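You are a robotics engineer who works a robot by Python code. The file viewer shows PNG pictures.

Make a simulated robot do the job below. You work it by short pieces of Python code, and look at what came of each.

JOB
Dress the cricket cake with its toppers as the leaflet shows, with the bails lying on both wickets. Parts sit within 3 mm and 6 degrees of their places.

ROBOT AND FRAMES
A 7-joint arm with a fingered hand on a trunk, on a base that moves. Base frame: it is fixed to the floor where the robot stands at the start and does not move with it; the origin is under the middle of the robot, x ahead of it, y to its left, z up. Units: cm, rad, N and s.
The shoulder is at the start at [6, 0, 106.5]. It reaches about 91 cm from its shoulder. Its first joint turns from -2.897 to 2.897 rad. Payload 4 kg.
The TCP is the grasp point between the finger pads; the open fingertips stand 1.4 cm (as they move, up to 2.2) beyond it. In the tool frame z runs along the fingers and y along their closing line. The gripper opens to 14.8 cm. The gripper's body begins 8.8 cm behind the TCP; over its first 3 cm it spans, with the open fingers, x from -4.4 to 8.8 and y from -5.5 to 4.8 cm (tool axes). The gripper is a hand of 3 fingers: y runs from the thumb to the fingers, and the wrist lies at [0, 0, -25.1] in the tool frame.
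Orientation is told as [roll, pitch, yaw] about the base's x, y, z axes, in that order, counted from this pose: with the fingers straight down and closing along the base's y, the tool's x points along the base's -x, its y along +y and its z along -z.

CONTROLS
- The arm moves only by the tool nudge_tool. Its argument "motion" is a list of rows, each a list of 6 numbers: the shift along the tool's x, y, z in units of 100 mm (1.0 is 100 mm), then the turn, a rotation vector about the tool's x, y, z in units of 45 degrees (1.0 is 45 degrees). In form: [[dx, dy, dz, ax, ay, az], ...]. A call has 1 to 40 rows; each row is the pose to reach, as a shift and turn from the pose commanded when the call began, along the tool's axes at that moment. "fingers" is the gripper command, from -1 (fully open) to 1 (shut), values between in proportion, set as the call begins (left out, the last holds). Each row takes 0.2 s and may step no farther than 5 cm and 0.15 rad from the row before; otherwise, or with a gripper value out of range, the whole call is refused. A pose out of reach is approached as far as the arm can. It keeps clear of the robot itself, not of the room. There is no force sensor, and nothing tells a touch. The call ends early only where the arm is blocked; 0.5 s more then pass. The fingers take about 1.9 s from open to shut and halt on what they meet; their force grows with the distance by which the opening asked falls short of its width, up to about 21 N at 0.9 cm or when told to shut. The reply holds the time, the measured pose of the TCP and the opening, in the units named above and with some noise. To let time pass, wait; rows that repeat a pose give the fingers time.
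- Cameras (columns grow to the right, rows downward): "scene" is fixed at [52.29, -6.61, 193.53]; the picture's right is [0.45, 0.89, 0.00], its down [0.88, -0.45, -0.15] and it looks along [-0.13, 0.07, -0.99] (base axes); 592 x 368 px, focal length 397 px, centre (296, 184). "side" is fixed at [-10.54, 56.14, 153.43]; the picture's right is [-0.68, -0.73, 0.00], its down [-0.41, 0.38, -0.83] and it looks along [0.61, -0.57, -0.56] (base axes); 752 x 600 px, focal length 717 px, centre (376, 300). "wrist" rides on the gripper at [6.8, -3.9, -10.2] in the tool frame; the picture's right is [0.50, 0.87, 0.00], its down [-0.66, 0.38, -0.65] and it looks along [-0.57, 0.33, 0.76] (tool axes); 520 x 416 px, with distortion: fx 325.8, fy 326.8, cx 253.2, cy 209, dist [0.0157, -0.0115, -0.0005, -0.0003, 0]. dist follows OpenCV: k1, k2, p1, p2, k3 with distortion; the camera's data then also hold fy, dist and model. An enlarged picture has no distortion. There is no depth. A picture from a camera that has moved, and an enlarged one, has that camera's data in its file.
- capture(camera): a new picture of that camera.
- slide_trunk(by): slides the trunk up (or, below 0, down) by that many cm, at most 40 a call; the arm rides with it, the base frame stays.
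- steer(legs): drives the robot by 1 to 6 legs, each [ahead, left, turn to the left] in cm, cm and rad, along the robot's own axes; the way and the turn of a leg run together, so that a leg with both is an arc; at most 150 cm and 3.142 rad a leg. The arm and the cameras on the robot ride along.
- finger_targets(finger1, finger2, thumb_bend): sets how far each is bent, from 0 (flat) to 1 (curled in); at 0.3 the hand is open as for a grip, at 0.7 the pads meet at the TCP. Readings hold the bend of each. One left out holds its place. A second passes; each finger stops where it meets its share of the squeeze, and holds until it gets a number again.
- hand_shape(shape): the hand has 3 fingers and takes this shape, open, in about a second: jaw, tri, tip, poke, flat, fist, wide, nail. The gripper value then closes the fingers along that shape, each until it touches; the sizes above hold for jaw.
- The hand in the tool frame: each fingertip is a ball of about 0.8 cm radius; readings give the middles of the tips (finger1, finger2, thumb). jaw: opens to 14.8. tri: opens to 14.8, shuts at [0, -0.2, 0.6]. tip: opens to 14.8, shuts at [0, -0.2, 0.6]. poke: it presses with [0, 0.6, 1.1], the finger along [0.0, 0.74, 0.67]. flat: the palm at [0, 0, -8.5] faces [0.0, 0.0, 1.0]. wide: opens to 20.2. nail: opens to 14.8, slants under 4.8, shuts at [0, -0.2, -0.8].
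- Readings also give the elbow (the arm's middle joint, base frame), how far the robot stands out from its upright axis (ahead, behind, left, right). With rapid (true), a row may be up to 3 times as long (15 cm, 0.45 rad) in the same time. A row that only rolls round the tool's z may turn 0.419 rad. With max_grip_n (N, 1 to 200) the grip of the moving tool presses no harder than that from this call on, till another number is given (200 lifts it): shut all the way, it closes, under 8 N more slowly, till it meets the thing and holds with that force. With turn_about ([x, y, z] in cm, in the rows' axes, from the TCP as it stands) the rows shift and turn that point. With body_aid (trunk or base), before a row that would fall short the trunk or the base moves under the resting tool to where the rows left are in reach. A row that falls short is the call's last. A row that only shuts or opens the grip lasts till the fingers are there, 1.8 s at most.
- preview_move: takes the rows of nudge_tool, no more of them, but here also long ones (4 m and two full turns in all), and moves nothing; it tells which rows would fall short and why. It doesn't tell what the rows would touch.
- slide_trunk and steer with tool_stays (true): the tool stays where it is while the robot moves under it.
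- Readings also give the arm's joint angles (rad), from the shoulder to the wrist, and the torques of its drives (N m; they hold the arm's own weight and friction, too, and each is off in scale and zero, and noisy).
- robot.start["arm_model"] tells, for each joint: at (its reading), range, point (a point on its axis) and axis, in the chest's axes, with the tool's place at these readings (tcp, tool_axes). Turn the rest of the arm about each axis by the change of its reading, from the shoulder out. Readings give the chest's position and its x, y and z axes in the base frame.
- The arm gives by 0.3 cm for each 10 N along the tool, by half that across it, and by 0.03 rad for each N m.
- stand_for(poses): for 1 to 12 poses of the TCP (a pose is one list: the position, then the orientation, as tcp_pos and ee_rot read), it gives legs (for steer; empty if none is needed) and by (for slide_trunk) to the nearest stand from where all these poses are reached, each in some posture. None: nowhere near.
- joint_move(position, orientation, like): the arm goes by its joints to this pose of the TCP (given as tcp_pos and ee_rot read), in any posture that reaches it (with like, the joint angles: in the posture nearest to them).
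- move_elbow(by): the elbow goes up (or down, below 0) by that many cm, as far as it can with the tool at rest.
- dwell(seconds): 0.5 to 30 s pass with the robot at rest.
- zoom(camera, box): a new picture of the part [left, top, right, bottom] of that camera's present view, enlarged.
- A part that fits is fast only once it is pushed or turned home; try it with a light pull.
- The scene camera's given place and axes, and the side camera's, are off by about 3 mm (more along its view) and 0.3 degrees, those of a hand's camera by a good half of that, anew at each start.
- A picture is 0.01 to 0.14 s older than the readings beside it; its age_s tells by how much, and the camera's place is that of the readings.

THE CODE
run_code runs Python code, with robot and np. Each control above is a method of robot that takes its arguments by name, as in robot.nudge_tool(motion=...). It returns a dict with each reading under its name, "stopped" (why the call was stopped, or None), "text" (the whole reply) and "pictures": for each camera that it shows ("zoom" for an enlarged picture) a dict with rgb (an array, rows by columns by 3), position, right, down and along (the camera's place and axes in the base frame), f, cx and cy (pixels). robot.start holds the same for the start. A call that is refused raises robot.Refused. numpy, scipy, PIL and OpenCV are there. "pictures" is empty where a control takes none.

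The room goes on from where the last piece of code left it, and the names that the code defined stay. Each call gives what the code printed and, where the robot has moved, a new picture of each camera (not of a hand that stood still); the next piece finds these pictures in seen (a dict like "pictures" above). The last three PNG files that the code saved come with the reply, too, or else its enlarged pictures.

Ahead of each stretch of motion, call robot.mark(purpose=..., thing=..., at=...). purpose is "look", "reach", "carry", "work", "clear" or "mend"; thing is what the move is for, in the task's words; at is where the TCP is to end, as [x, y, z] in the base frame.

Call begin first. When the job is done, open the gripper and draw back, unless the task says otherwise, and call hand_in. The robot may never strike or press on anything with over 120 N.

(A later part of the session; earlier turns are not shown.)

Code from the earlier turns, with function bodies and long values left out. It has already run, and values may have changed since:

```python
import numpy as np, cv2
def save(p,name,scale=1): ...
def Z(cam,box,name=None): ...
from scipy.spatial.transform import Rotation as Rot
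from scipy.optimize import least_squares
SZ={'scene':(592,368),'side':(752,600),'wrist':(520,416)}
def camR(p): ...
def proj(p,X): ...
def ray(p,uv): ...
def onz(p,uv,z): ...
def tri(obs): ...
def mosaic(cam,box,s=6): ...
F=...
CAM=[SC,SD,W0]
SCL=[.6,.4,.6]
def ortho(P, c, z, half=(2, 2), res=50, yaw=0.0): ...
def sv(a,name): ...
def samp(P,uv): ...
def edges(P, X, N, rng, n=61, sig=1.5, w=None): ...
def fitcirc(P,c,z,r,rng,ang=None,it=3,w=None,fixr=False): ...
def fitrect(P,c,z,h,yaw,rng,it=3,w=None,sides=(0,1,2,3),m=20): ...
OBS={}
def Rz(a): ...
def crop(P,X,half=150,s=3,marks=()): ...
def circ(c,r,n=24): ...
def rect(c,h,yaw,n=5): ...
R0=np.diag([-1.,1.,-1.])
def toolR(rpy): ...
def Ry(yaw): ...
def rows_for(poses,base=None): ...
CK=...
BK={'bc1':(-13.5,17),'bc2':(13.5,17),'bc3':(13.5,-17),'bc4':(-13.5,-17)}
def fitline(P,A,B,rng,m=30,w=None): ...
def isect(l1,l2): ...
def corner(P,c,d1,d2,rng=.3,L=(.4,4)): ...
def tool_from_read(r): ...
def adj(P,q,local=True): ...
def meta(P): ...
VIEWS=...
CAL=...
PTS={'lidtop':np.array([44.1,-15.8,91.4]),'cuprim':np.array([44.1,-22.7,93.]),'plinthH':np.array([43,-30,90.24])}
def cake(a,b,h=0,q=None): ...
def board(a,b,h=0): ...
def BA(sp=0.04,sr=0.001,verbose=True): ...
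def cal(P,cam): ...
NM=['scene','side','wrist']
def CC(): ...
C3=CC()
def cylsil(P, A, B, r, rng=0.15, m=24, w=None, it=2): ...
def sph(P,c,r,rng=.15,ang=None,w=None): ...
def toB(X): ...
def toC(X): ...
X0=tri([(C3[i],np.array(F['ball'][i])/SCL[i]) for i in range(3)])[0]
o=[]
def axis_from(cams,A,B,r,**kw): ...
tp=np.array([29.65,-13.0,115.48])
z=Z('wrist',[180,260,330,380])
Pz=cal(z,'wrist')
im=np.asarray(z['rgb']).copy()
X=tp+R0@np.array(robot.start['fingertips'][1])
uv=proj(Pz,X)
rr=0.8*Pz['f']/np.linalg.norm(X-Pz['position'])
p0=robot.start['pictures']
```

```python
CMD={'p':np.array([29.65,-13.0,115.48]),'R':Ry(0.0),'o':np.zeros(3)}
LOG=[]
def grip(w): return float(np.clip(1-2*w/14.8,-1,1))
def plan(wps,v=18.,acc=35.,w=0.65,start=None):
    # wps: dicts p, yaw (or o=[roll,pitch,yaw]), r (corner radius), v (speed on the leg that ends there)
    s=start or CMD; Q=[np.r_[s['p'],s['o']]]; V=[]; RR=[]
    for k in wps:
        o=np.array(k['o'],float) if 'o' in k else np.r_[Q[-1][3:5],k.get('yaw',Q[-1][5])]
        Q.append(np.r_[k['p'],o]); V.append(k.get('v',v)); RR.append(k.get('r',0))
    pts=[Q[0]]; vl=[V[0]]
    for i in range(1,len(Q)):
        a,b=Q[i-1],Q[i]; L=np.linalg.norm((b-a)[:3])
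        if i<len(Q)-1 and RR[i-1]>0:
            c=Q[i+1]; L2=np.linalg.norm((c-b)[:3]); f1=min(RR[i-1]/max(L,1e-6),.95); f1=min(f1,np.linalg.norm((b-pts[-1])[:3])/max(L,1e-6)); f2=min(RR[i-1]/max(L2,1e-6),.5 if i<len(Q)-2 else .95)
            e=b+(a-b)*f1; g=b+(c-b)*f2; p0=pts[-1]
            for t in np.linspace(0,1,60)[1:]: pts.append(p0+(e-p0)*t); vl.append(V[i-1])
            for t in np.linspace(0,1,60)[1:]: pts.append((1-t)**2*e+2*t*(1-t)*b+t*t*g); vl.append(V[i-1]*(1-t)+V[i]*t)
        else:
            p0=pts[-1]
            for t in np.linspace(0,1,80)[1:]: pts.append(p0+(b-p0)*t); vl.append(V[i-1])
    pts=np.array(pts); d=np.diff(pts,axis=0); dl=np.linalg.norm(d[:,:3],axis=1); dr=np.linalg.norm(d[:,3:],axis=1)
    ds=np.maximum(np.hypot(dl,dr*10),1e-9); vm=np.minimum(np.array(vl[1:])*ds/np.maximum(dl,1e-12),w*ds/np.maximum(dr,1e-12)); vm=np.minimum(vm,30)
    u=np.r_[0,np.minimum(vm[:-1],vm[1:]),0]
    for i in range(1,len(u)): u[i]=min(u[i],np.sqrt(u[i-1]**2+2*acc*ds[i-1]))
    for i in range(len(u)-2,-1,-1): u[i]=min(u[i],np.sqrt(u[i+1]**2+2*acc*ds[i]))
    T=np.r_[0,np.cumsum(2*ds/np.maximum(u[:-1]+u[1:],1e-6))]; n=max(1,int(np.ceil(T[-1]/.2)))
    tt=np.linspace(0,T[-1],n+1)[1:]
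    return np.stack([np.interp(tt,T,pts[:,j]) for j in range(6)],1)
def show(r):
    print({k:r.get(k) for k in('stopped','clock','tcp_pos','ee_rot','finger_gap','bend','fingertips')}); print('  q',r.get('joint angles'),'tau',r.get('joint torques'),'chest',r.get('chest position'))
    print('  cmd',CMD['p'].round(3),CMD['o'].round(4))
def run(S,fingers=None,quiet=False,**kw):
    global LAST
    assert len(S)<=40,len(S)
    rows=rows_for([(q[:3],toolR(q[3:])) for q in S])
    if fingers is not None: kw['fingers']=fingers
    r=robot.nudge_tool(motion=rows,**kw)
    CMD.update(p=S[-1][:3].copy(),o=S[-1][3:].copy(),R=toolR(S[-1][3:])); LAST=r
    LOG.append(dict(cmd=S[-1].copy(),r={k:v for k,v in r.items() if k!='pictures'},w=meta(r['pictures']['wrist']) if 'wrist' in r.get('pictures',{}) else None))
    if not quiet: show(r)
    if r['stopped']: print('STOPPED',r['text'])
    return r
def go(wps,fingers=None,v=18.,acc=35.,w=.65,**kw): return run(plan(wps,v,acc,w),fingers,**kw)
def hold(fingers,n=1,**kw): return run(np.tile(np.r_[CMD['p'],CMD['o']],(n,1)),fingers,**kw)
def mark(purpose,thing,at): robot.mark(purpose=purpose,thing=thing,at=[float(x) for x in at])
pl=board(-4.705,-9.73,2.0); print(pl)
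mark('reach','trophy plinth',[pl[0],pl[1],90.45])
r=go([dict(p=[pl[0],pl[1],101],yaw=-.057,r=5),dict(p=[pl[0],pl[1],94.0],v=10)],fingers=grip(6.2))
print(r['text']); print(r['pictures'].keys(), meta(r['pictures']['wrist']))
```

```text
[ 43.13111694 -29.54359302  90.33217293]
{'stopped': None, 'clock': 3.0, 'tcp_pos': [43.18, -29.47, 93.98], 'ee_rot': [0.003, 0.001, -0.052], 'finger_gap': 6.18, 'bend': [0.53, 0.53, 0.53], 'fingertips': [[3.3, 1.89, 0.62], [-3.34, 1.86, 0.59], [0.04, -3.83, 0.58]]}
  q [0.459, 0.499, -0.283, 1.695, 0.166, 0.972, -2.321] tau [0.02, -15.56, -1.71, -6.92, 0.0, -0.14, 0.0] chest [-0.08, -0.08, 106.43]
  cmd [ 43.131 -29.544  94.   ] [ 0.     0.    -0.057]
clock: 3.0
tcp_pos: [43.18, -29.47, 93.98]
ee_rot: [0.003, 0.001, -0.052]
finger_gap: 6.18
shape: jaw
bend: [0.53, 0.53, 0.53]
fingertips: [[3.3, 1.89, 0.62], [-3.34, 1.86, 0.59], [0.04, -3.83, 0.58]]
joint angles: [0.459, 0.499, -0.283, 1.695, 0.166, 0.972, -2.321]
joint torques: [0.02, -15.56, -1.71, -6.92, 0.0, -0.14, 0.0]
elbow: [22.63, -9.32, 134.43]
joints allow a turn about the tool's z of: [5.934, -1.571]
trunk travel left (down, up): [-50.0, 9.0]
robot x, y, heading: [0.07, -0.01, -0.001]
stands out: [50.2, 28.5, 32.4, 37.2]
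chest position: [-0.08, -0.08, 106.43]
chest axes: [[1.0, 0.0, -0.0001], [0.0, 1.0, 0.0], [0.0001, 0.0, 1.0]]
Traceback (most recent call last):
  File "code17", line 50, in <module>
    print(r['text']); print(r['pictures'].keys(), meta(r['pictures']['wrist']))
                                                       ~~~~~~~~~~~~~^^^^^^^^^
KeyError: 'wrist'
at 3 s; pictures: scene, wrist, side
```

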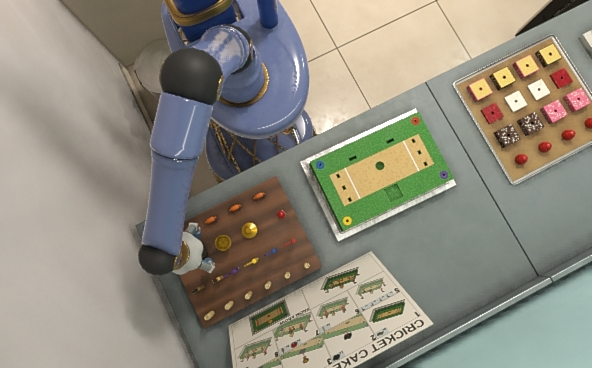

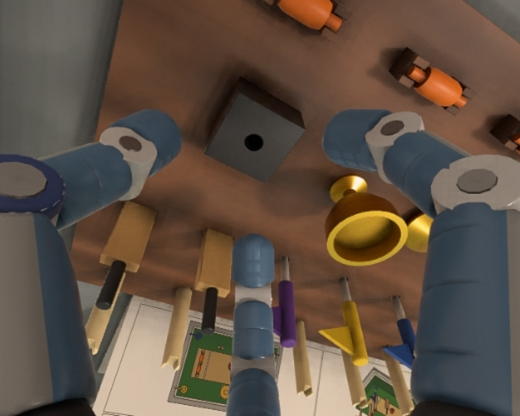

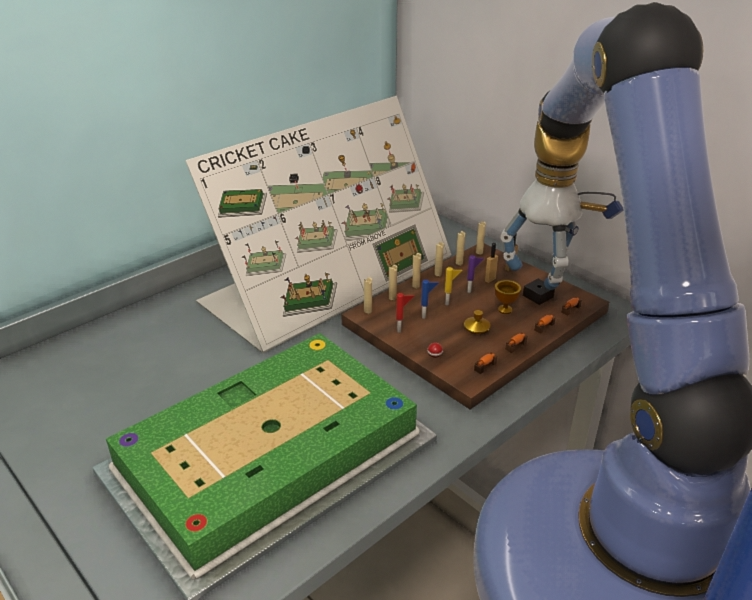

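```python
print(meta(seen['wrist']))
W1=mosaic('wrist',[130,0,520,312],s=2); print(meta(W1))
S1=Z('side',[480,205,605,305])
P=cal(W1,'wrist'); im=np.asarray(P['rgb']).copy()
def dots(im,P,X,col=(0,255,255),r=1.2):
    for p in proj(P,np.atleast_2d(X))-.5:
        if np.all(np.abs(p)<1e4): cv2.circle(im,(int(p[0]*16),int(p[1]*16)),int(r*16),col,-1,cv2.LINE_AA,4)
    return im
dots(im,P,rect(pl,(1.8,1.8),-.057)); dots(im,P,circ(PTS['plinthH'],.44,8)); dots(im,P,circ(PTS['cuprim'],2.0))
sv(im,'a.png')
im=np.asarray(S1['rgb']).copy(); Pz=cal(S1,'side'); tp,tR=tool_from_read(LAST)
for t in LAST['fingertips']:
    X=tp+tR@np.array(t); uv=proj(Pz,X); rr=0.8*Pz['f']/np.linalg.norm(X-Pz['position'])
    cv2.circle(im,(int(uv[0]),int(uv[1])),int(rr),(255,0,0),1)
sv(im,'b.png')
print(tR.T@(W1['position']-tp), tR.T@camR(W1))
```

```text
{'position': array([ 36.25, -33.03, 104.16]), 'right': array([-0.4543,  0.8909,  0.002 ]), 'down': array([0.6734, 0.3419, 0.6554]), 'along': array([ 0.5832,  0.2991, -0.7552]), 'f': 325.8, 'cx': 253.2, 'cy': 209.0, 'fy': 326.8, 'dist': array([ 0.0157, -0.0115, -0.0005, -0.0003,  0.    ]), 'model': 'radial', 'age_s': 0.033}
{'position': array([ 36.25, -33.03, 104.16]), 'right': array([-0.4543,  0.8909,  0.002 ]), 'down': array([0.6734, 0.3419, 0.6554]), 'along': array([ 0.5832,  0.2991, -0.7552]), 'f': 652.9, 'cx': np.float64(246.3), 'cy': np.float64(417.2), 'age_s': 0.033}
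[  6.7457728   -3.88484823 -10.18495967] [[ 0.49996735 -0.65407907 -0.56763827]
 [ 0.86604357  0.37842383  0.32674753]
 [ 0.00108913 -0.65496257  0.75566053]]
at 3 s; pictures: a.png, b.png
```

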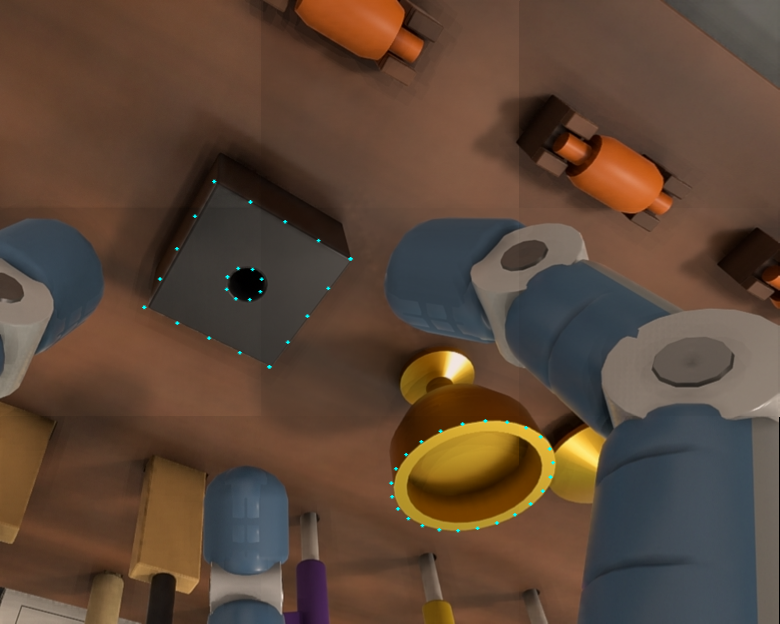

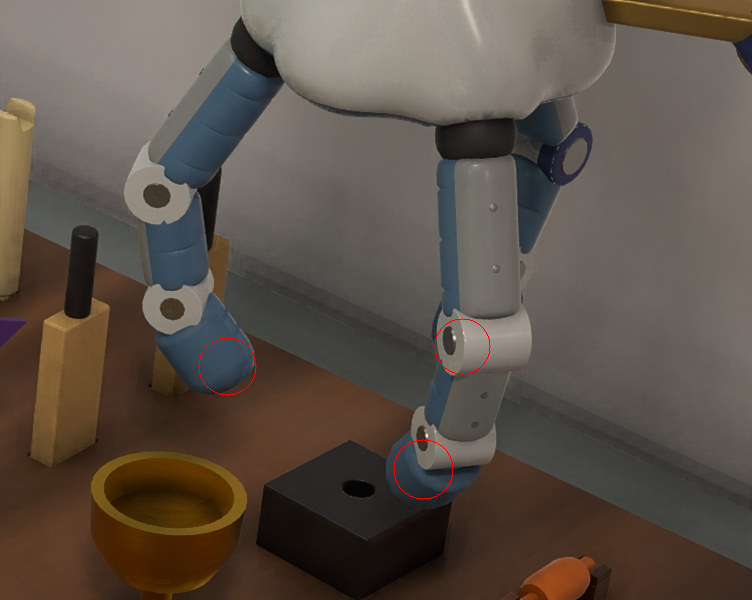

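```python
P=cal(W1,'wrist'); o={}
c,r,e=fitcirc(P,PTS['plinthH'],PTS['plinthH'][2],.44,.12); o['plinthH']=proj(P,c); print(c,r,e)
c,r,e=fitcirc(P,PTS['cuprim'],PTS['cuprim'][2],2.0,.15); o['cuprim']=proj(P,c); print(c,r,e)
c,h,y,e=fitrect(P,pl,pl[2],(1.8,1.8),-.057,.12); print(c,h,y,e)
C3=CC()
for j,(sa,sb) in enumerate([(1,1),(1,-1),(-1,1),(-1,-1)]):
    k='plc%d'%j; PTS[k]=c+Rz(y)@[sa*h[0],sb*h[1],0]; o[k]=proj(P,PTS[k])
    for i in range(2):
        c2,h2,y2,_=fitrect(C3[i],pl,pl[2],(1.8,1.8),-.057,.12); VIEWS[i]['obs'][k]=proj(C3[i],c2+Rz(y2)@[sa*h[0],sb*h[1],0])
VIEWS.append(dict(cam='wrist',P=meta(W1),obs=o))
BA()
# finger joints (side view): finger2 lies in the plane at azimuth 30 deg
Pz=cal(S1,'side'); tp,tR=tool_from_read(LAST)
n=tR@np.array([.5,.866,0]); er=tR@np.array([-.866,.5,0])
for nm,uv,off in [('mid',(156,194),1.15),('dist',(170,308),1.05),('base',(262,45),0)]:
    d=ray(Pz,uv); sg=np.sign((Pz['position']-tp)@n); t=((tp+sg*off*n-Pz['position'])@n)/(d@n); X=Pz['position']+t*d-tp
    print(nm,'r',(X@er).round(2),'up',X[2].round(2))
```

```text
[ 43.12672008 -29.46277335  90.34302177] 0.4543302495280841 0.006240697383148415
[ 44.28469143 -22.45861885  92.7537949 ] 1.995146985469533 0.0026748668237003463
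[ 43.12420242 -29.489269    90.33217293] [1.77461952 1.78715268] -0.057070491064375124 0.0037218527884780046
0 scene rms cm 0.0061 worst bc2 0.015 
1 side rms cm 0.0051 worst bc2 0.011 
2 wrist rms cm 0.0047 worst bc1 0.011 [ 0.0209 -0.0013  0.0015  0.0001  0.0005 -0.0001]
3 wrist rms cm 0.0039 worst plinthH 0.01 [-0.0255 -0.0021 -0.0053  0.     -0.0003  0.0004]
scene [ 0.2026 -0.0483  0.0526 -0.      0.0037 -0.0007]
side [-0.0407 -0.0184  0.0853 -0.001  -0.0023 -0.0014]
wrist [-0.0416 -0.031  -0.087   0.0006  0.001   0.0013]
cake [46.0044 22.2627 92.1861 -0.0292]
board [ 47.8286 -19.7718  88.3329   0.0017]
{'lidtop': array([ 44.268, -15.573,  91.253]), 'cuprim': array([ 44.322, -22.485,  92.753]), 'plinthH': array([ 43.15 , -29.508,  90.356]), 'plc0': array([ 45.019, -27.839,  90.337]), 'plc1': array([ 44.813, -31.407,  90.337]), 'plc2': array([ 41.476, -27.635,  90.336]), 'plc3': array([ 41.27 , -31.204,  90.336])}
sd wrist [0.1008 0.1017 0.1372 0.0011 0.0013 0.0012] cake [0.119 0.107 0.127 0.001] board [0.116 0.108 0.128 0.001]
mid r 6.09 up 4.86
dist r 5.39 up 1.51
base r 4.02 up 8.99
at 3 s; pictures: none, as the robot has not moved
```

```python
go([dict(p=[43.10,-29.58,90.47],yaw=-.060)],v=7)
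r=hold(1.0,max_grip_n=10)
```

```text
{'stopped': None, 'clock': 4.2, 'tcp_pos': [43.1, -29.64, 90.49], 'ee_rot': [0.002, 0.001, -0.063], 'finger_gap': 6.18, 'bend': [0.53, 0.53, 0.53], 'fingertips': [[3.3, 1.89, 0.62], [-3.34, 1.86, 0.59], [0.04, -3.83, 0.58]]}
  q [0.473, 0.553, -0.267, 1.73, 0.182, 0.883, -2.328] tau [-0.24, -15.97, -1.64, -6.66, 0.01, -0.12, 0.03] chest [-0.08, -0.08, 106.43]
  cmd [ 43.1  -29.58  90.47] [ 0.    0.   -0.06]
{'stopped': None, 'clock': 6.0, 'tcp_pos': [43.1, -29.63, 90.5], 'ee_rot': [0.002, -0.001, -0.063], 'finger_gap': 3.5, 'bend': [0.6, 0.6, 0.61], 'fingertips': [[2.31, 1.15, 0.61], [-2.41, 1.22, 0.5], [0.04, -2.23, 0.47]]}
  q [0.473, 0.552, -0.267, 1.731, 0.183, 0.883, -2.328] tau [0.04, -15.58, -1.78, -7.14, 0.04, -0.04, -0.01] chest [-0.08, -0.08, 106.43]
  cmd [ 43.1  -29.58  90.47] [ 0.    0.   -0.06]
at 6 s; pictures: scene, wrist, side
```

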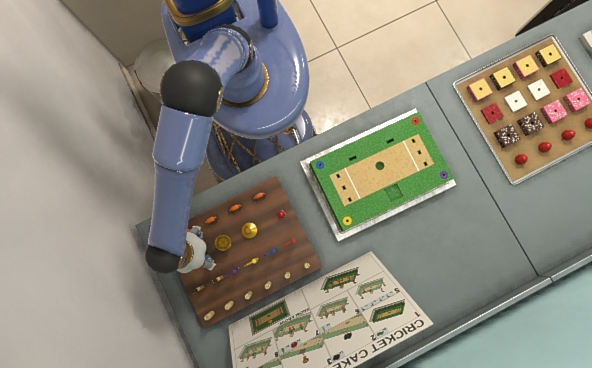

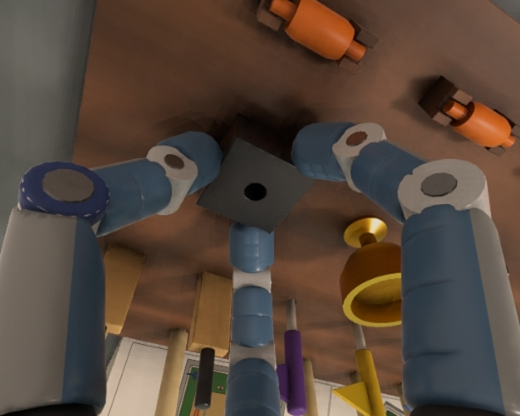

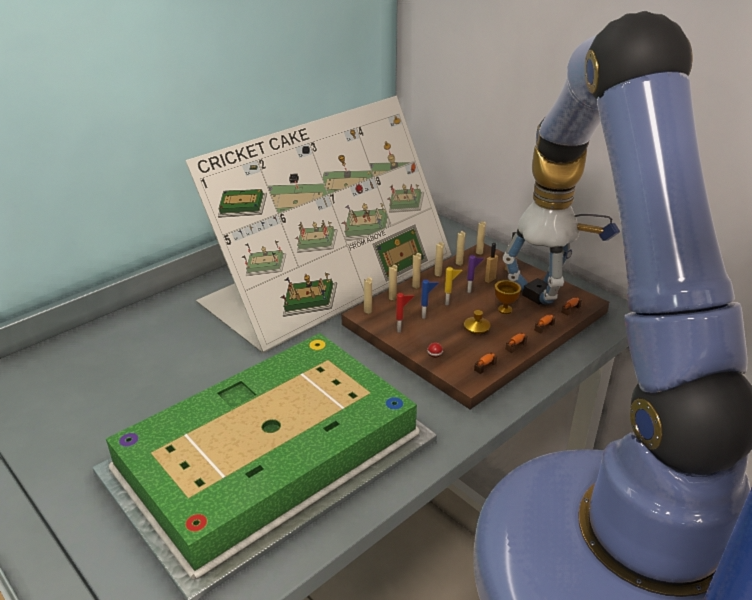

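```python
def zat(cam,X,s=4,ref=None):
    # enlarged picture round the point X
    if cam=='wrist':
        P=ref or wpose()
    else: P=robot.start['pictures'][cam]
    uv=proj(cal(P,cam),X); W,H=SZ[cam]; w,h=W/s,H/s
    l=float(np.clip(uv[0]-w/2,0,W-w)); t=float(np.clip(uv[1]-h/2,0,H-h))
    z=Z(cam,[l,t,l+w,t+h]); samp(z,np.zeros((2,2))); Q=cal(z,cam); Q['raw']=meta(z); return Q
def wpose(): return robot.capture(camera='wrist')['pictures']['wrist']
MNT_p=np.array([6.755,-3.90,-10.2]); 
_al=np.array([-.5672,.3275,.7557]); _rt=np.array([.5,.86603,0]); _al/=np.linalg.norm(_al); _al-=_rt*(_rt@_al); MNT_R=np.c_[_rt,np.cross(_al,_rt),_al]
def tool_from_cam(P):
    P=P.get('raw',P); R=camR(P)@MNT_R.T; return np.asarray(P['position'])-R@MNT_p,R
def rpy(R): return Rot.from_matrix(R@R0.T).as_euler('xyz')
wp=wpose(); tp,tR=tool_from_cam(wp); print('tool from cam',tp.round(3),rpy(tR).round(4))
Pw=zat('wrist',pl,3,wp); Ps=zat('side',pl,6)
c,r,e=fitcirc(Pw,pl+[0,.25,0],90.34,.44,.3); print(c,r,e)
c2,r,e=fitcirc(Ps,pl+[0,.25,0],90.34,.44,.25); print(c2,r,e)
print(tri([(Pw,proj(Pw,c)),(Ps,proj(Ps,c2))]))
cc,h,y,e=fitrect(Pw,c,90.34,(1.78,1.78),-.057,.15); print(cc,h,y,e)
sv(dots(dots(np.asarray(Pw['rgb']).copy(),Pw,rect(cc,h,y)),Pw,rect(cc-[0,0,2],h,y),(255,255,0)),'a.png'); sv(dots(dots(np.asarray(Ps['rgb']).copy(),Ps,rect(cc,h,y)),Ps,rect(cc-[0,0,2],h,y),(255,255,0)),'b.png')
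```

```text
tool from cam [ 43.217 -29.539  90.348] [ 0.0004  0.0005 -0.0616]
[ 43.28987923 -29.43324024  90.34      ] 0.4554326527841193 0.004648389245085003
[ 43.25606461 -29.5766275   90.34      ] 0.4379447478879719 0.005829928588246087
(array([ 43.20558618, -29.47018853,  90.42841311]), [0.01901087680668685, 0.0190108768066639])
[ 43.28764262 -29.46959112  90.34      ] [1.77866657 1.77629379] -0.06394458648747664 0.003539745111123923
at 6 s; pictures: a.png, b.png
```

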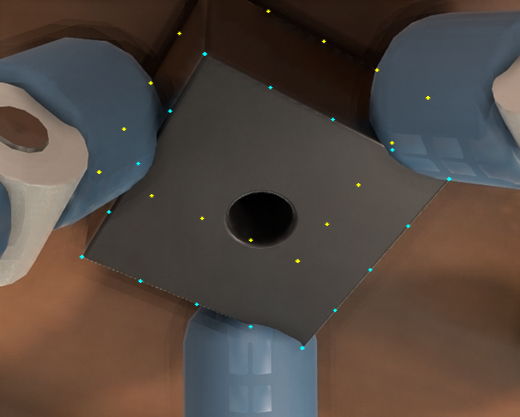

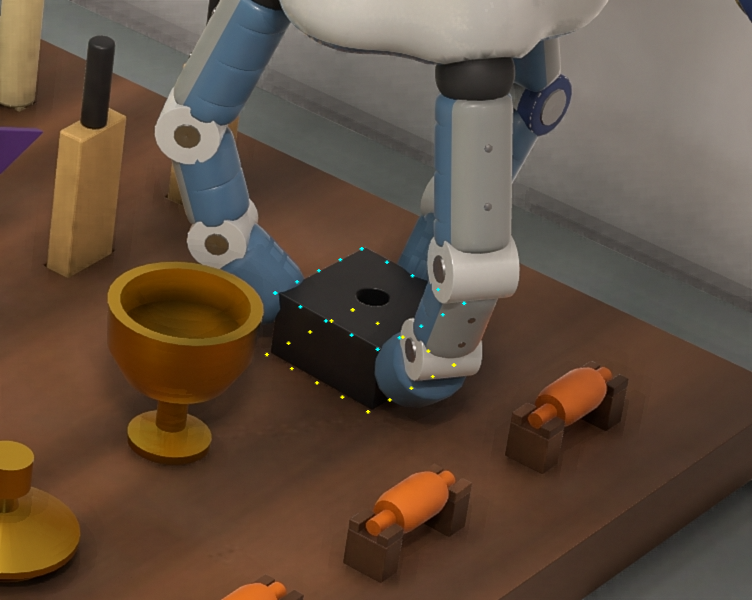

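```python
T=cake(6.6,0); print(T)
mark('carry','trophy plinth',[T[0],T[1],93.8])
p=CMD['p']
r=go([dict(p=[p[0],p[1],98],r=4,v=12),dict(p=[T[0]-.05,T[1]-.1,98],yaw=-.027,r=3),dict(p=[T[0]-.05,T[1]-.1,94.65],v=7)],v=20)
# reference texture of the cake top
C3=CC(); RES=40
REF,_=ortho(C3[1],CAL['cake'][:2],CAL['cake'][2],(10,16),RES,CAL['cake'][3])
def feat(im):
    f=np.asarray(im,np.float32); g=np.log(f[...,1]+10)
    return cv2.GaussianBlur(g,(0,0),1.2)-cv2.GaussianBlur(g,(0,0),10)
REFg=feat(REF)
def holes_mask(a,b,m):
    for (x,y,hx,hy) in [(6.6,0,1.9,1.9),(-1.2,0,1.2,1.2),(-6,5.5,.45,1.05),(-6,-5.5,.45,1.05)]+[(x,y,.55,.4) for x in(-3.4,0,3.4) for y in(-11,11)]+[(x,y,.4,.4) for x in(-8,8) for y in(-14,14)]:
        if abs(a-x)<hx+m and abs(b-y)<hy+m: return True
    return False
def matches(P,srch=14,h=20,step=.8,thr=.72):
    im,X=ortho(P,CAL['cake'][:2],CAL['cake'][2],(10,16),RES,CAL['cake'][3]); g=feat(im); uv=proj(P,X); H,W=P['rgb'].shape[:2]
    ok=(uv[...,0]>3)&(uv[...,0]<W-3)&(uv[...,1]>3)&(uv[...,1]<H-3)&((X-P['position'])@np.asarray(P['along'])>1); out=[]
    for i in range(h+srch,800-h-srch,int(step*RES)):
        for j in range(h+srch,1280-h-srch,int(step*RES)):
            a,b=10-i/RES,16-j/RES
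            if holes_mask(a,b,h/RES) or not ok[i-h:i+h,j-h:j+h].all(): continue
            m=cv2.matchTemplate(g[i-h-srch:i+h+srch,j-h-srch:j+h+srch],REFg[i-h:i+h,j-h:j+h],cv2.TM_CCOEFF_NORMED)
            _,mx,_,(u,v)=cv2.minMaxLoc(m)
            if mx<thr or min(u,v)==0 or max(u,v)==2*srch: continue
            cu=m[v,u-1]-2*m[v,u]+m[v,u+1]; cv_=m[v-1,u]-2*m[v,u]+m[v+1,u]
            if cu>-.01 or cv_>-.01: continue
            du=.5*(m[v,u-1]-m[v,u+1])/cu; dv=.5*(m[v-1,u]-m[v+1,u])/cv_
            out.append((a,b,*proj(P,cake(a-(v+dv-srch)/RES,b-(u+du-srch)/RES))))
    return np.array(out).reshape(-1,4)
def locate(P,verbose=True):
    # P: calibrated wrist picture; gives the 6-vector that brings it onto the cake
    q=np.zeros(6)
    for it in range(2):
        M=matches(adj(P,q),srch=14 if it==0 else 5); X=np.array([cake(a,b) for a,b in M[:,:2]]); d=np.linalg.norm(X-P['position'],axis=1)
        f=lambda q:np.r_[((proj(adj(P,q),X)-M[:,2:])*d[:,None]/P['f']).ravel()/.01,q/np.r_[[.15]*3,[.003]*3]]
        s=least_squares(f,q,loss='soft_l1',x_scale=[.1]*3+[.003]*3); q=s.x
    if verbose: print('locate n',len(M),'med err',(np.median(np.abs(s.fun[:-6]))*.01).round(4),'q',q.round(4))
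    return q,M
def wide():
    z=Z('wrist',[0,0,520,416]); samp(z,np.zeros((2,2))); Q=cal(z,'wrist'); Q['raw']=meta(z); return Q
wp=wpose(); tp,tR=tool_from_cam(wp); print('tool from cam',tp.round(3),rpy(tR).round(4))
W2=mosaic('wrist',[0,0,520,416],s=2); P=cal(W2,'wrist'); q,M=locate(P)
sv(dots(np.asarray(P['rgb']).copy(),adj(P,q),[cake(a,b) for a,b in M[:,:2]]),'a.png')
Ps=zat('side',T+[0,0,1.5],6); save(Ps,'b.png')
```

```text
[52.60160278 22.07003098 92.18606683]
{'stopped': None, 'clock': 10.2, 'tcp_pos': [52.45, 21.97, 94.61], 'ee_rot': [0.002, -0.001, -0.026], 'finger_gap': 3.56, 'bend': [0.6, 0.6, 0.61], 'fingertips': [[2.27, 1.41, 0.61], [-2.29, 1.35, 0.57], [-0.02, -2.16, 0.49]]}
  q [-0.45, 0.579, -0.012, 1.51, 0.009, 1.051, -1.108] tau [0.26, -17.03, -0.18, -7.48, 0.11, -0.07, -0.01] chest [-0.08, -0.07, 106.43]
  cmd [52.552 21.97  94.65 ] [ 0.     0.    -0.027]
tool from cam [52.522 22.012 94.651] [ 0.0008  0.0003 -0.0288]
locate n 125 med err 0.0079 q [ 0.0974 -0.0462 -0.0589 -0.0022  0.0026 -0.0009]
at 10 s; pictures: scene, wrist, side, a.png, b.png
```

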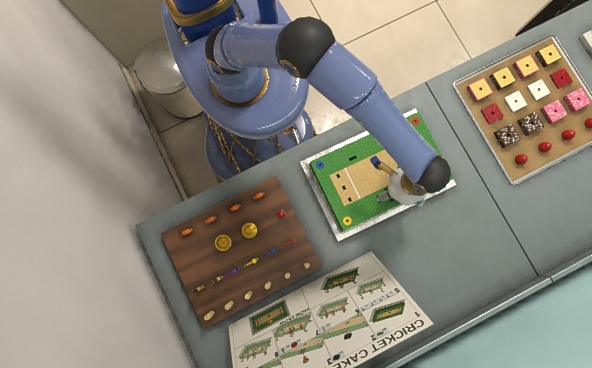

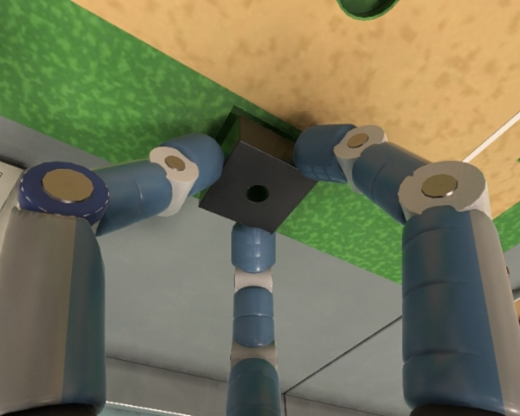

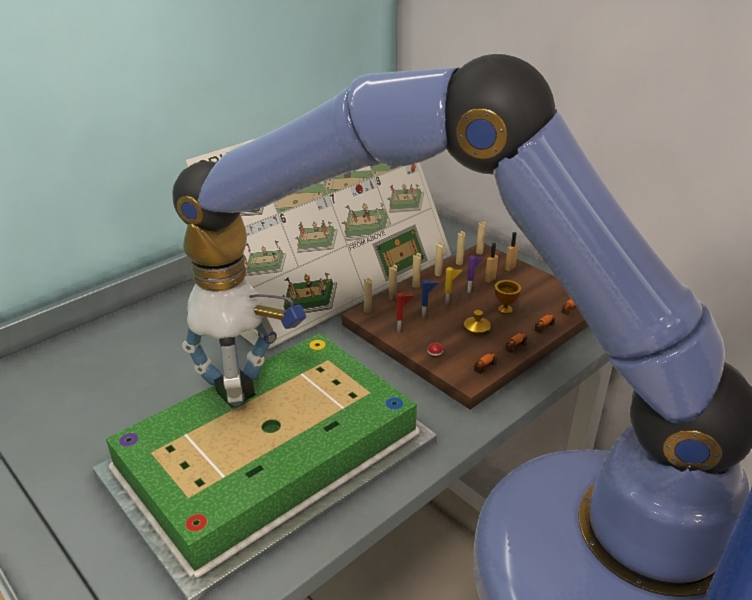

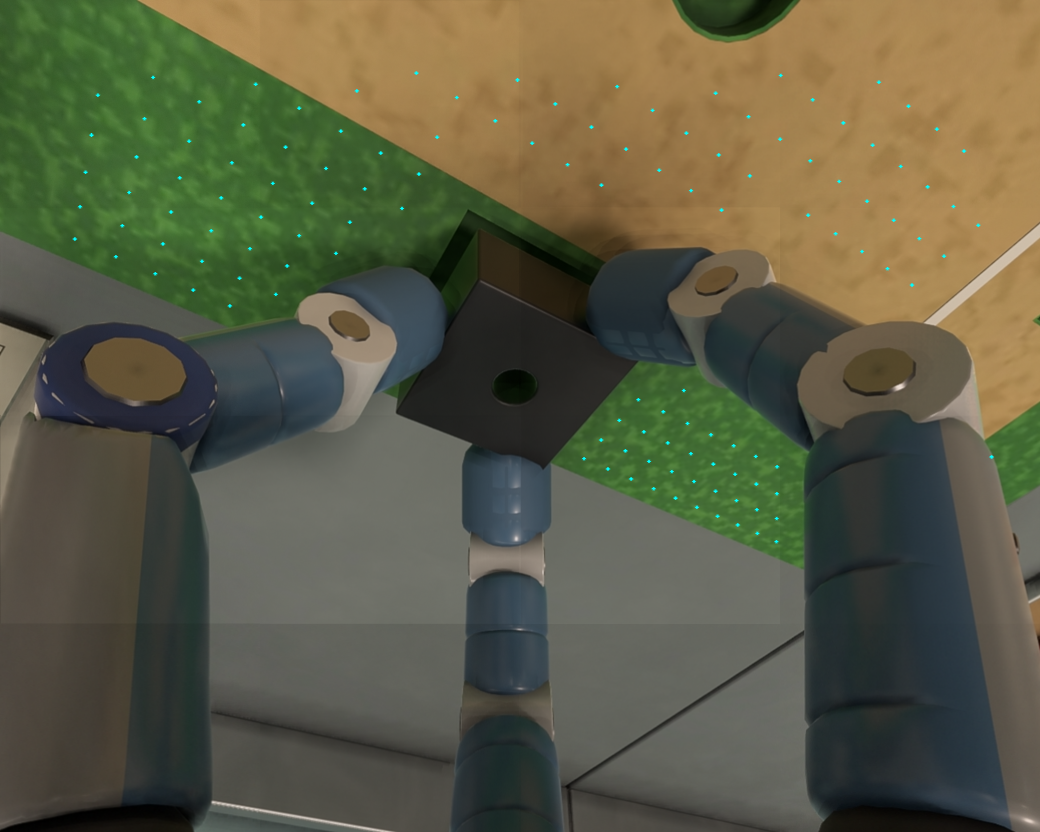

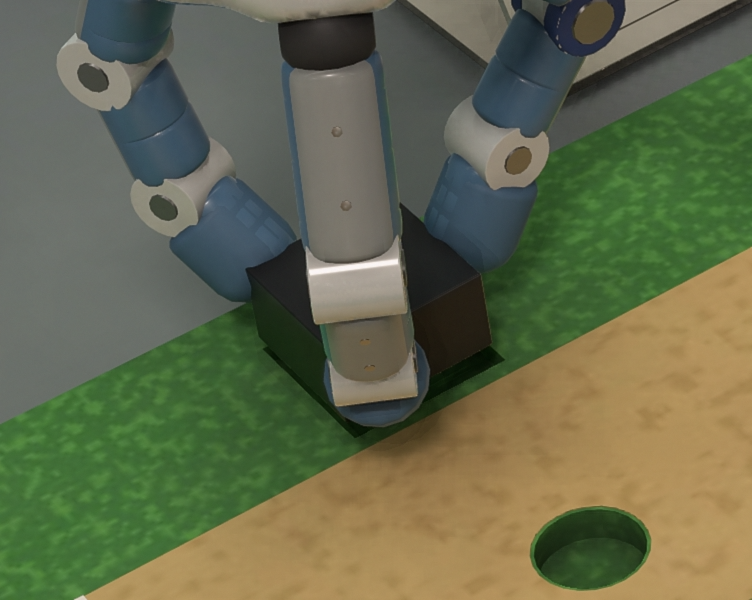

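```python
Pw=adj(P,q)
def addview(raw,Pw,M,nmax=25):
    idx=np.linspace(0,len(M)-1,min(nmax,len(M))).astype(int); o={}
    for a,b,u,v in M[idx]:
        k='t%.1f_%.1f'%(a,b); CK[k]=(a,b); o[k]=np.array([u,v])
    VIEWS.append(dict(cam='wrist',P=meta(raw),obs=o))
addview(W2,Pw,M)
def place(x,L): return x[:3]+np.asarray(L,float)@Rot.from_euler('xyz',x[3:6]).as_matrix().T
def pnp(obs,x0,prior=None):
    def f(x):
        e=np.concatenate([(proj(P,place(x,L))-uv)*np.linalg.norm(x[:3]-P['position'])/P['f'] for P,L,uv in obs])/.01
        return e if prior is None else np.r_[e,(x-x0)/prior]
    s=least_squares(f,x0); return s.x,s.fun*.01
h=1.785
ob=[(Pw,(-h,-h,2),(483.5,280.5)),(Pw,(h,-h,2),(397,412)),(Pw,(h,h,2),(544.5,469)),(Pw,(-h,h,2),(638,364)),(Pw,(-h,-h,0),(480.5,231.5)),
    (Ps,(h,h,2),(247,269.5)),(Ps,(h,-h,2),(401.5,204)),(Ps,(-h,-h,2),(481.5,273.5)),(Ps,(h,h,0),(259,337.5)),(Ps,(-h,-h,0),(491.5,345.5))]
x,e=pnp(ob,np.r_[T+[0,0,.4],0,0,-.03]); print(toC(x[:3]).round(3),x[3:].round(4),e.round(3))
def fitsegs(items,x,rng=.08,prior=None,it=3):
    # items: (P, A, B) straight edges in the part's frame
    x0=x.copy()
    for k in range(it):
        D=[]
        for P,A,B in items:
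            L=np.array(A)+(np.array(B)-np.array(A))*np.linspace(0,1,12)[:,None]; X=place(x,L)
            n=np.cross(X[-1]-X[0],X.mean(0)-P['position']); n/=np.linalg.norm(n)
            off,st=edges(P,X,np.tile(n,(len(X),1)),rng,sig=3); D.append((L,n,X@n+off))
        f=lambda x:np.r_[np.concatenate([place(x,L)@n-t for L,n,t in D])/.01,[] if prior is None else (x-x0)/prior]
        s=least_squares(f,x,loss='cauchy'); x=s.x
    return x,np.median(np.abs(s.fun))*.01
box=np.vstack([rect((0,0,0),(h,h),0),rect((0,0,2),(h,h),0)])
sv(crop(Pw,x[:3]+[0,0,1],170,2.2,[place(x,box)]),'a.png'); sv(crop(Ps,x[:3]+[0,0,1],170,2.2,[place(x,box),rect(T,(1.86,1.86),-.029)]),'b.png')
```

```text
[6.459 0.211 0.477] [-0.0172  0.0328 -0.0471] [-0.062 -0.012 -0.048 -0.048 -0.095  0.03   0.079 -0.013  0.066 -0.126 -0.037 -0.037 -0.2   -0.177 -0.017  0.024  0.025  0.071  0.03   0.052]
at 10 s; pictures: a.png, b.png
```

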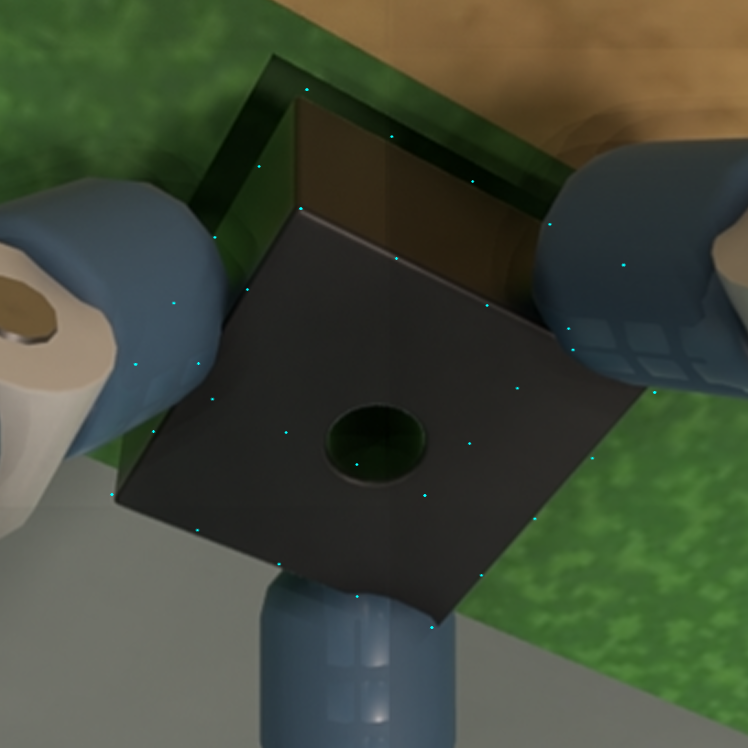

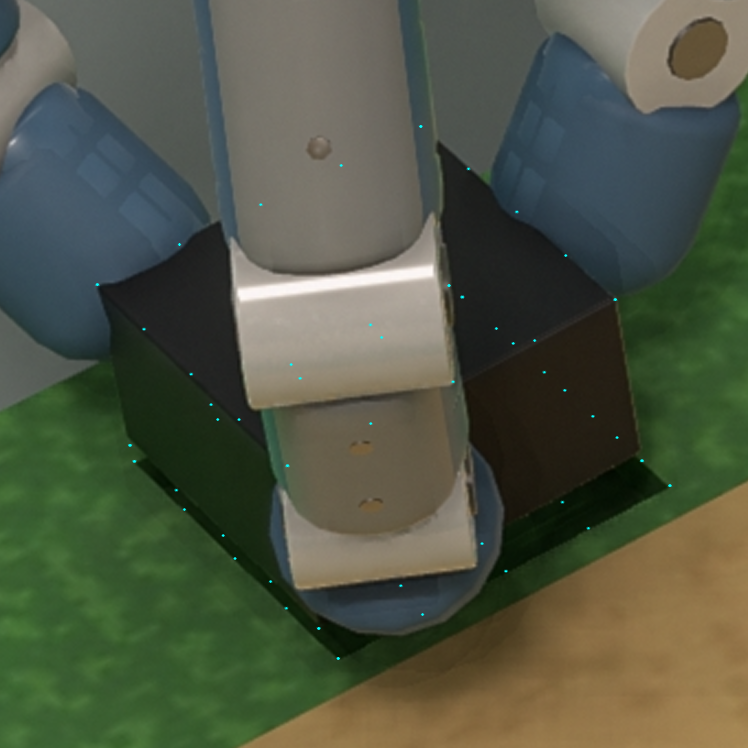

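```python
ob2=[o for i,o in enumerate(ob) if i!=6]
x,e=pnp(ob2,x); print(toC(x[:3]).round(3),x[3:].round(4),e.round(3))
items=[(Pw,(-h,-1.6,2),(-h,.5,2)),(Pw,(-1.6,-h,2),(-.5,-h,2)),(Pw,(.8,-h,2),(1.6,-h,2)),(Pw,(h,-1.6,2),(h,0,2)),(Pw,(1.6,h,2),(-1.6,h,2)),(Pw,(-h,-1.6,0),(-h,.8,0)),(Pw,(-h,-h,.2),(-h,-h,1.8)),
 (Ps,(h,h,.1),(h,h,1.0)),(Ps,(-h,-h,.1),(-h,-h,1.8)),(Ps,(-h,-1.6,2),(-h,-.3,2)),(Ps,(-h,-1.6,0),(-h,-.3,0)),(Ps,(1.6,h,0),(0,h,0)),(Ps,(1.4,-h,2),(.7,-h,2)),(Ps,(1.6,h,2),(0,h,2))]
x,e=fitsegs(items,x,.07); print(toC(x[:3]).round(3),x[3:].round(4),e)
c,r,e=fitcirc(Pw,place(x,(0,0,2)),place(x,(0,0,2))[2],.44,.1); print(toC(c),toC(place(x,(0,0,2))))
sv(crop(Pw,x[:3]+[0,0,1],170,2.2,[place(x,box)]),'a.png'); sv(crop(Ps,x[:3]+[0,0,1],170,2.2,[place(x,box),rect(T,(1.86,1.86),-.029)]),'b.png')
```

```text
[6.507 0.195 0.487] [-0.0372  0.0121 -0.0428] [-0.051  0.017 -0.033  0.035 -0.068  0.049  0.083 -0.05   0.013 -0.083 -0.067 -0.033 -0.041  0.019  0.011  0.037  0.018  0.006]
[6.525 0.179 0.467] [-0.0282 -0.0006 -0.0281] 0.0053997266943621725
[6.52862627 0.26358151 2.46623835] [6.52339343 0.23500185 2.46623835]
at 10 s; pictures: a.png, b.png
```

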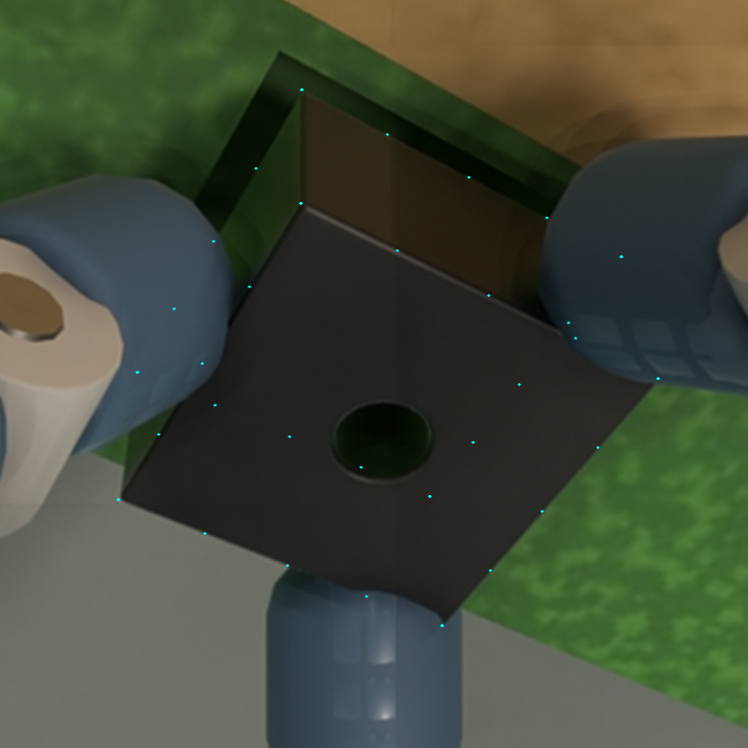

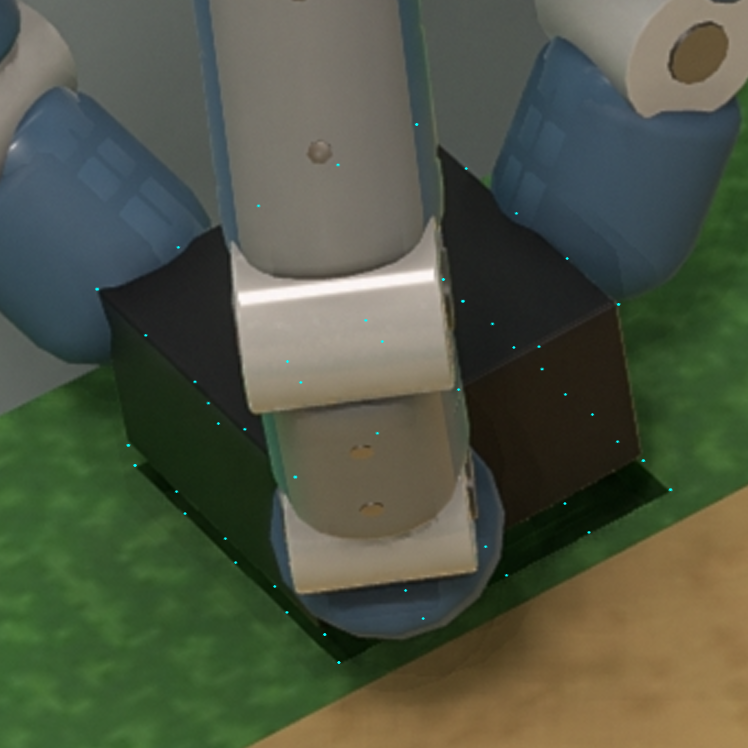

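```python
d=T-x[:3]; print(d); p=CMD['p']
r=go([dict(p=p+[d[0],d[1],-.2],r=.1,v=1.0),dict(p=p+[d[0],d[1],-.92],v=1.2)])
Ps=zat('side',T+[0,0,1.5],6)
Ww=wide(); q,M=locate(Ww); Pw=adj(Ww,q)
x1=x.copy(); x1[:3]+=[d[0],d[1],-.92]
sv(crop(Pw,x1[:3]+[0,0,1],90,4,[place(x1,box)]),'a.png'); sv(crop(Ps,x1[:3]+[0,0,1],170,2.2,[place(x1,box),rect(T,(1.86,1.86),-.029)]),'b.png')
print(tool_from_cam(Ww)[0])
```

```text
[ 0.07009292 -0.18073417 -0.46703388]
{'stopped': None, 'clock': 11.5, 'tcp_pos': [52.61, 21.65, 93.78], 'ee_rot': [0.002, -0.001, -0.026], 'finger_gap': 3.59, 'bend': [0.6, 0.6, 0.61], 'fingertips': [[2.32, 1.3, 0.58], [-2.29, 1.35, 0.57], [-0.02, -2.16, 0.49]]}
  q [-0.445, 0.593, -0.012, 1.52, 0.009, 1.028, -1.114] tau [0.28, -17.02, -0.58, -7.72, -0.03, -0.09, -0.02] chest [-0.08, -0.06, 106.43]
  cmd [52.622 21.789 93.73 ] [ 0.     0.    -0.027]
locate n 116 med err 0.0083 q [ 0.0784 -0.1426 -0.0157 -0.0034  0.0012 -0.0026]
[52.67961298 21.82169411 93.76647978]
at 12 s; pictures: scene, wrist, side, a.png, b.png
```

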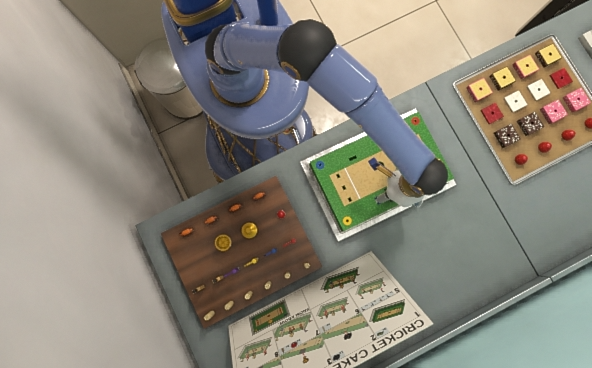

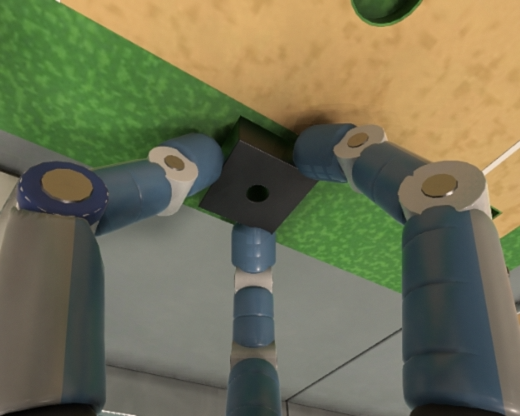

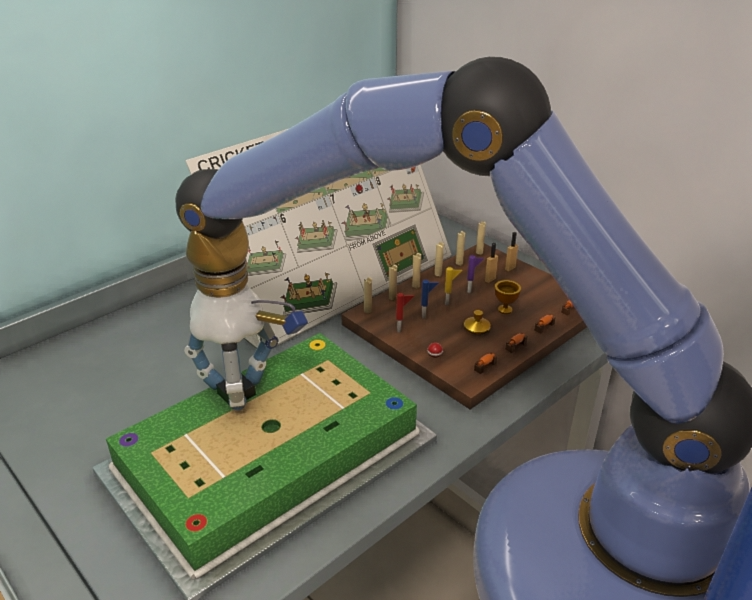

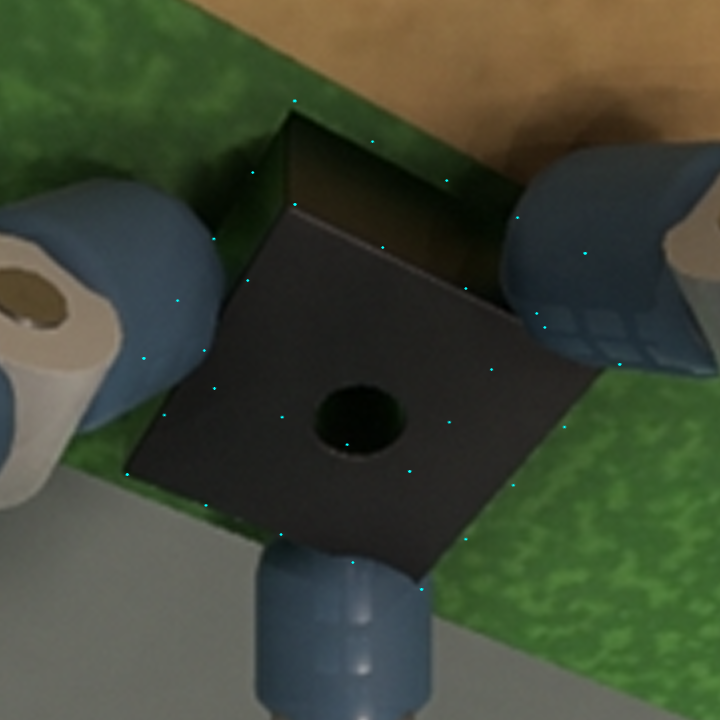

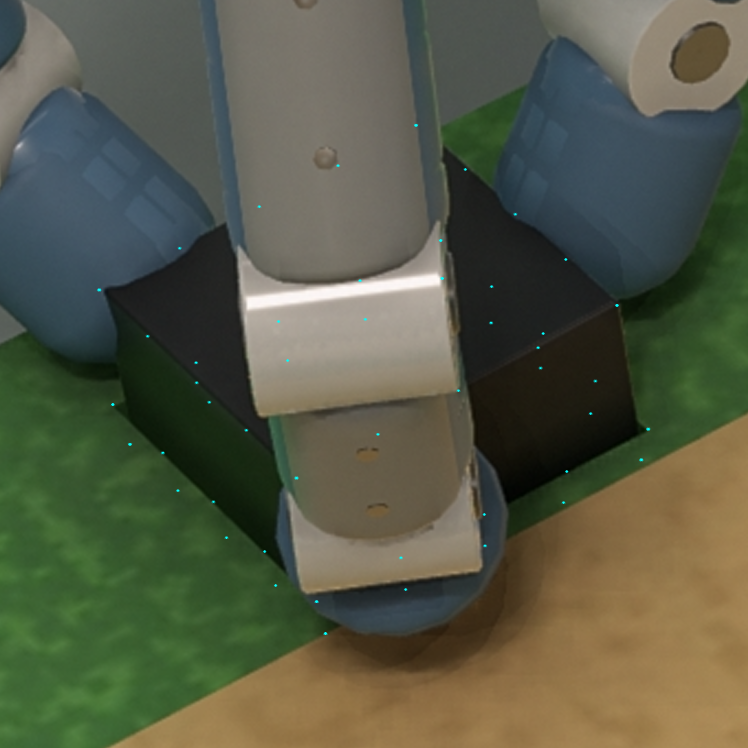

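```python
TRUE=[]
def truetool(Pw,log=True):
    R=camR(Pw)@MNT_R.T; Rm=Rot.from_rotvec(CAL['wrist'][3:]).as_matrix()
    Rc=camR(Pw)@Rm.T; pc=np.asarray(Pw['position'])-Rc@CAL['wrist'][:3]; R=Rc@MNT_R.T; p=pc-R@MNT_p
    if log: print('true-cmd',(p-CMD['p']).round(3),Rot.from_matrix(R@CMD['R'].T).as_rotvec().round(4)); TRUE.append((CMD['p'].copy(),CMD['o'].copy(),p,R))
    return p,R
truetool(Pw)
def leave_and_go(wps,fingers,wait=2,v=20,**kw):
    S=plan(wps,v=v); S=np.vstack([np.tile(np.r_[CMD['p'],CMD['o']],(wait,1)),S]); return run(S,fingers,**kw)
p=CMD['p']; cu=PTS['cuprim']
mark('clear','trophy plinth',p+[0,0,3])
hold(grip(5.7),1,quiet=True)
mark('reach','trophy cup',[cu[0],cu[1],92.7])
r=go([dict(p=[p[0],p[1],99],r=3,v=12),dict(p=[cu[0],cu[1],99],yaw=.5,r=3.5),dict(p=[cu[0],cu[1],92.7],v=8)],v=20)
Ps=zat('side',cake(6.6,0,1.5),6); c,rr,e=fitcirc(Ps,cake(6.6,0),CAL['cake'][2]+1.53,.44,.15)
Pc=zat('scene',cake(6.6,0,1.5),6); c2,rr,e=fitcirc(Pc,cake(6.6,0),CAL['cake'][2]+1.53,.44,.15)
PH,e=tri([(Ps,proj(Ps,c)),(Pc,proj(Pc,c2))]); print('plinth hole',toC(PH),e)
sv(np.hstack([crop(Ps,PH,170,1.5,[circ(PH,.44,8)])[:500,:500],crop(Pc,PH,70,3.6,[circ(PH,.44,8)])[:500,:500]]),'a.png')
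```

```text
true-cmd [-0.059  0.074 -0.018] [ 0.003  -0.0017  0.0004]
{'stopped': None, 'clock': 16.9, 'tcp_pos': [44.53, -22.5, 92.64], 'ee_rot': [0.002, 0.003, 0.496], 'finger_gap': 5.59, 'bend': [0.54, 0.55, 0.55], 'fingertips': [[3.13, 1.95, 0.57], [-3.16, 1.84, 0.61], [0.0, -3.55, 0.63]]}
  q [0.398, 0.431, -0.166, 1.834, 0.087, 0.887, -2.669] tau [-0.27, -14.61, -1.08, -6.75, -0.03, -0.13, 0.05] chest [-0.08, -0.08, 106.41]
  cmd [ 44.322 -22.485  92.7  ] [0.  0.  0.5]
plinth hole [6.65548191 0.02490657 1.46453667] [0.0031106722174647473, 0.0031106722174570793]
at 17 s; pictures: scene, wrist, side, a.png
```

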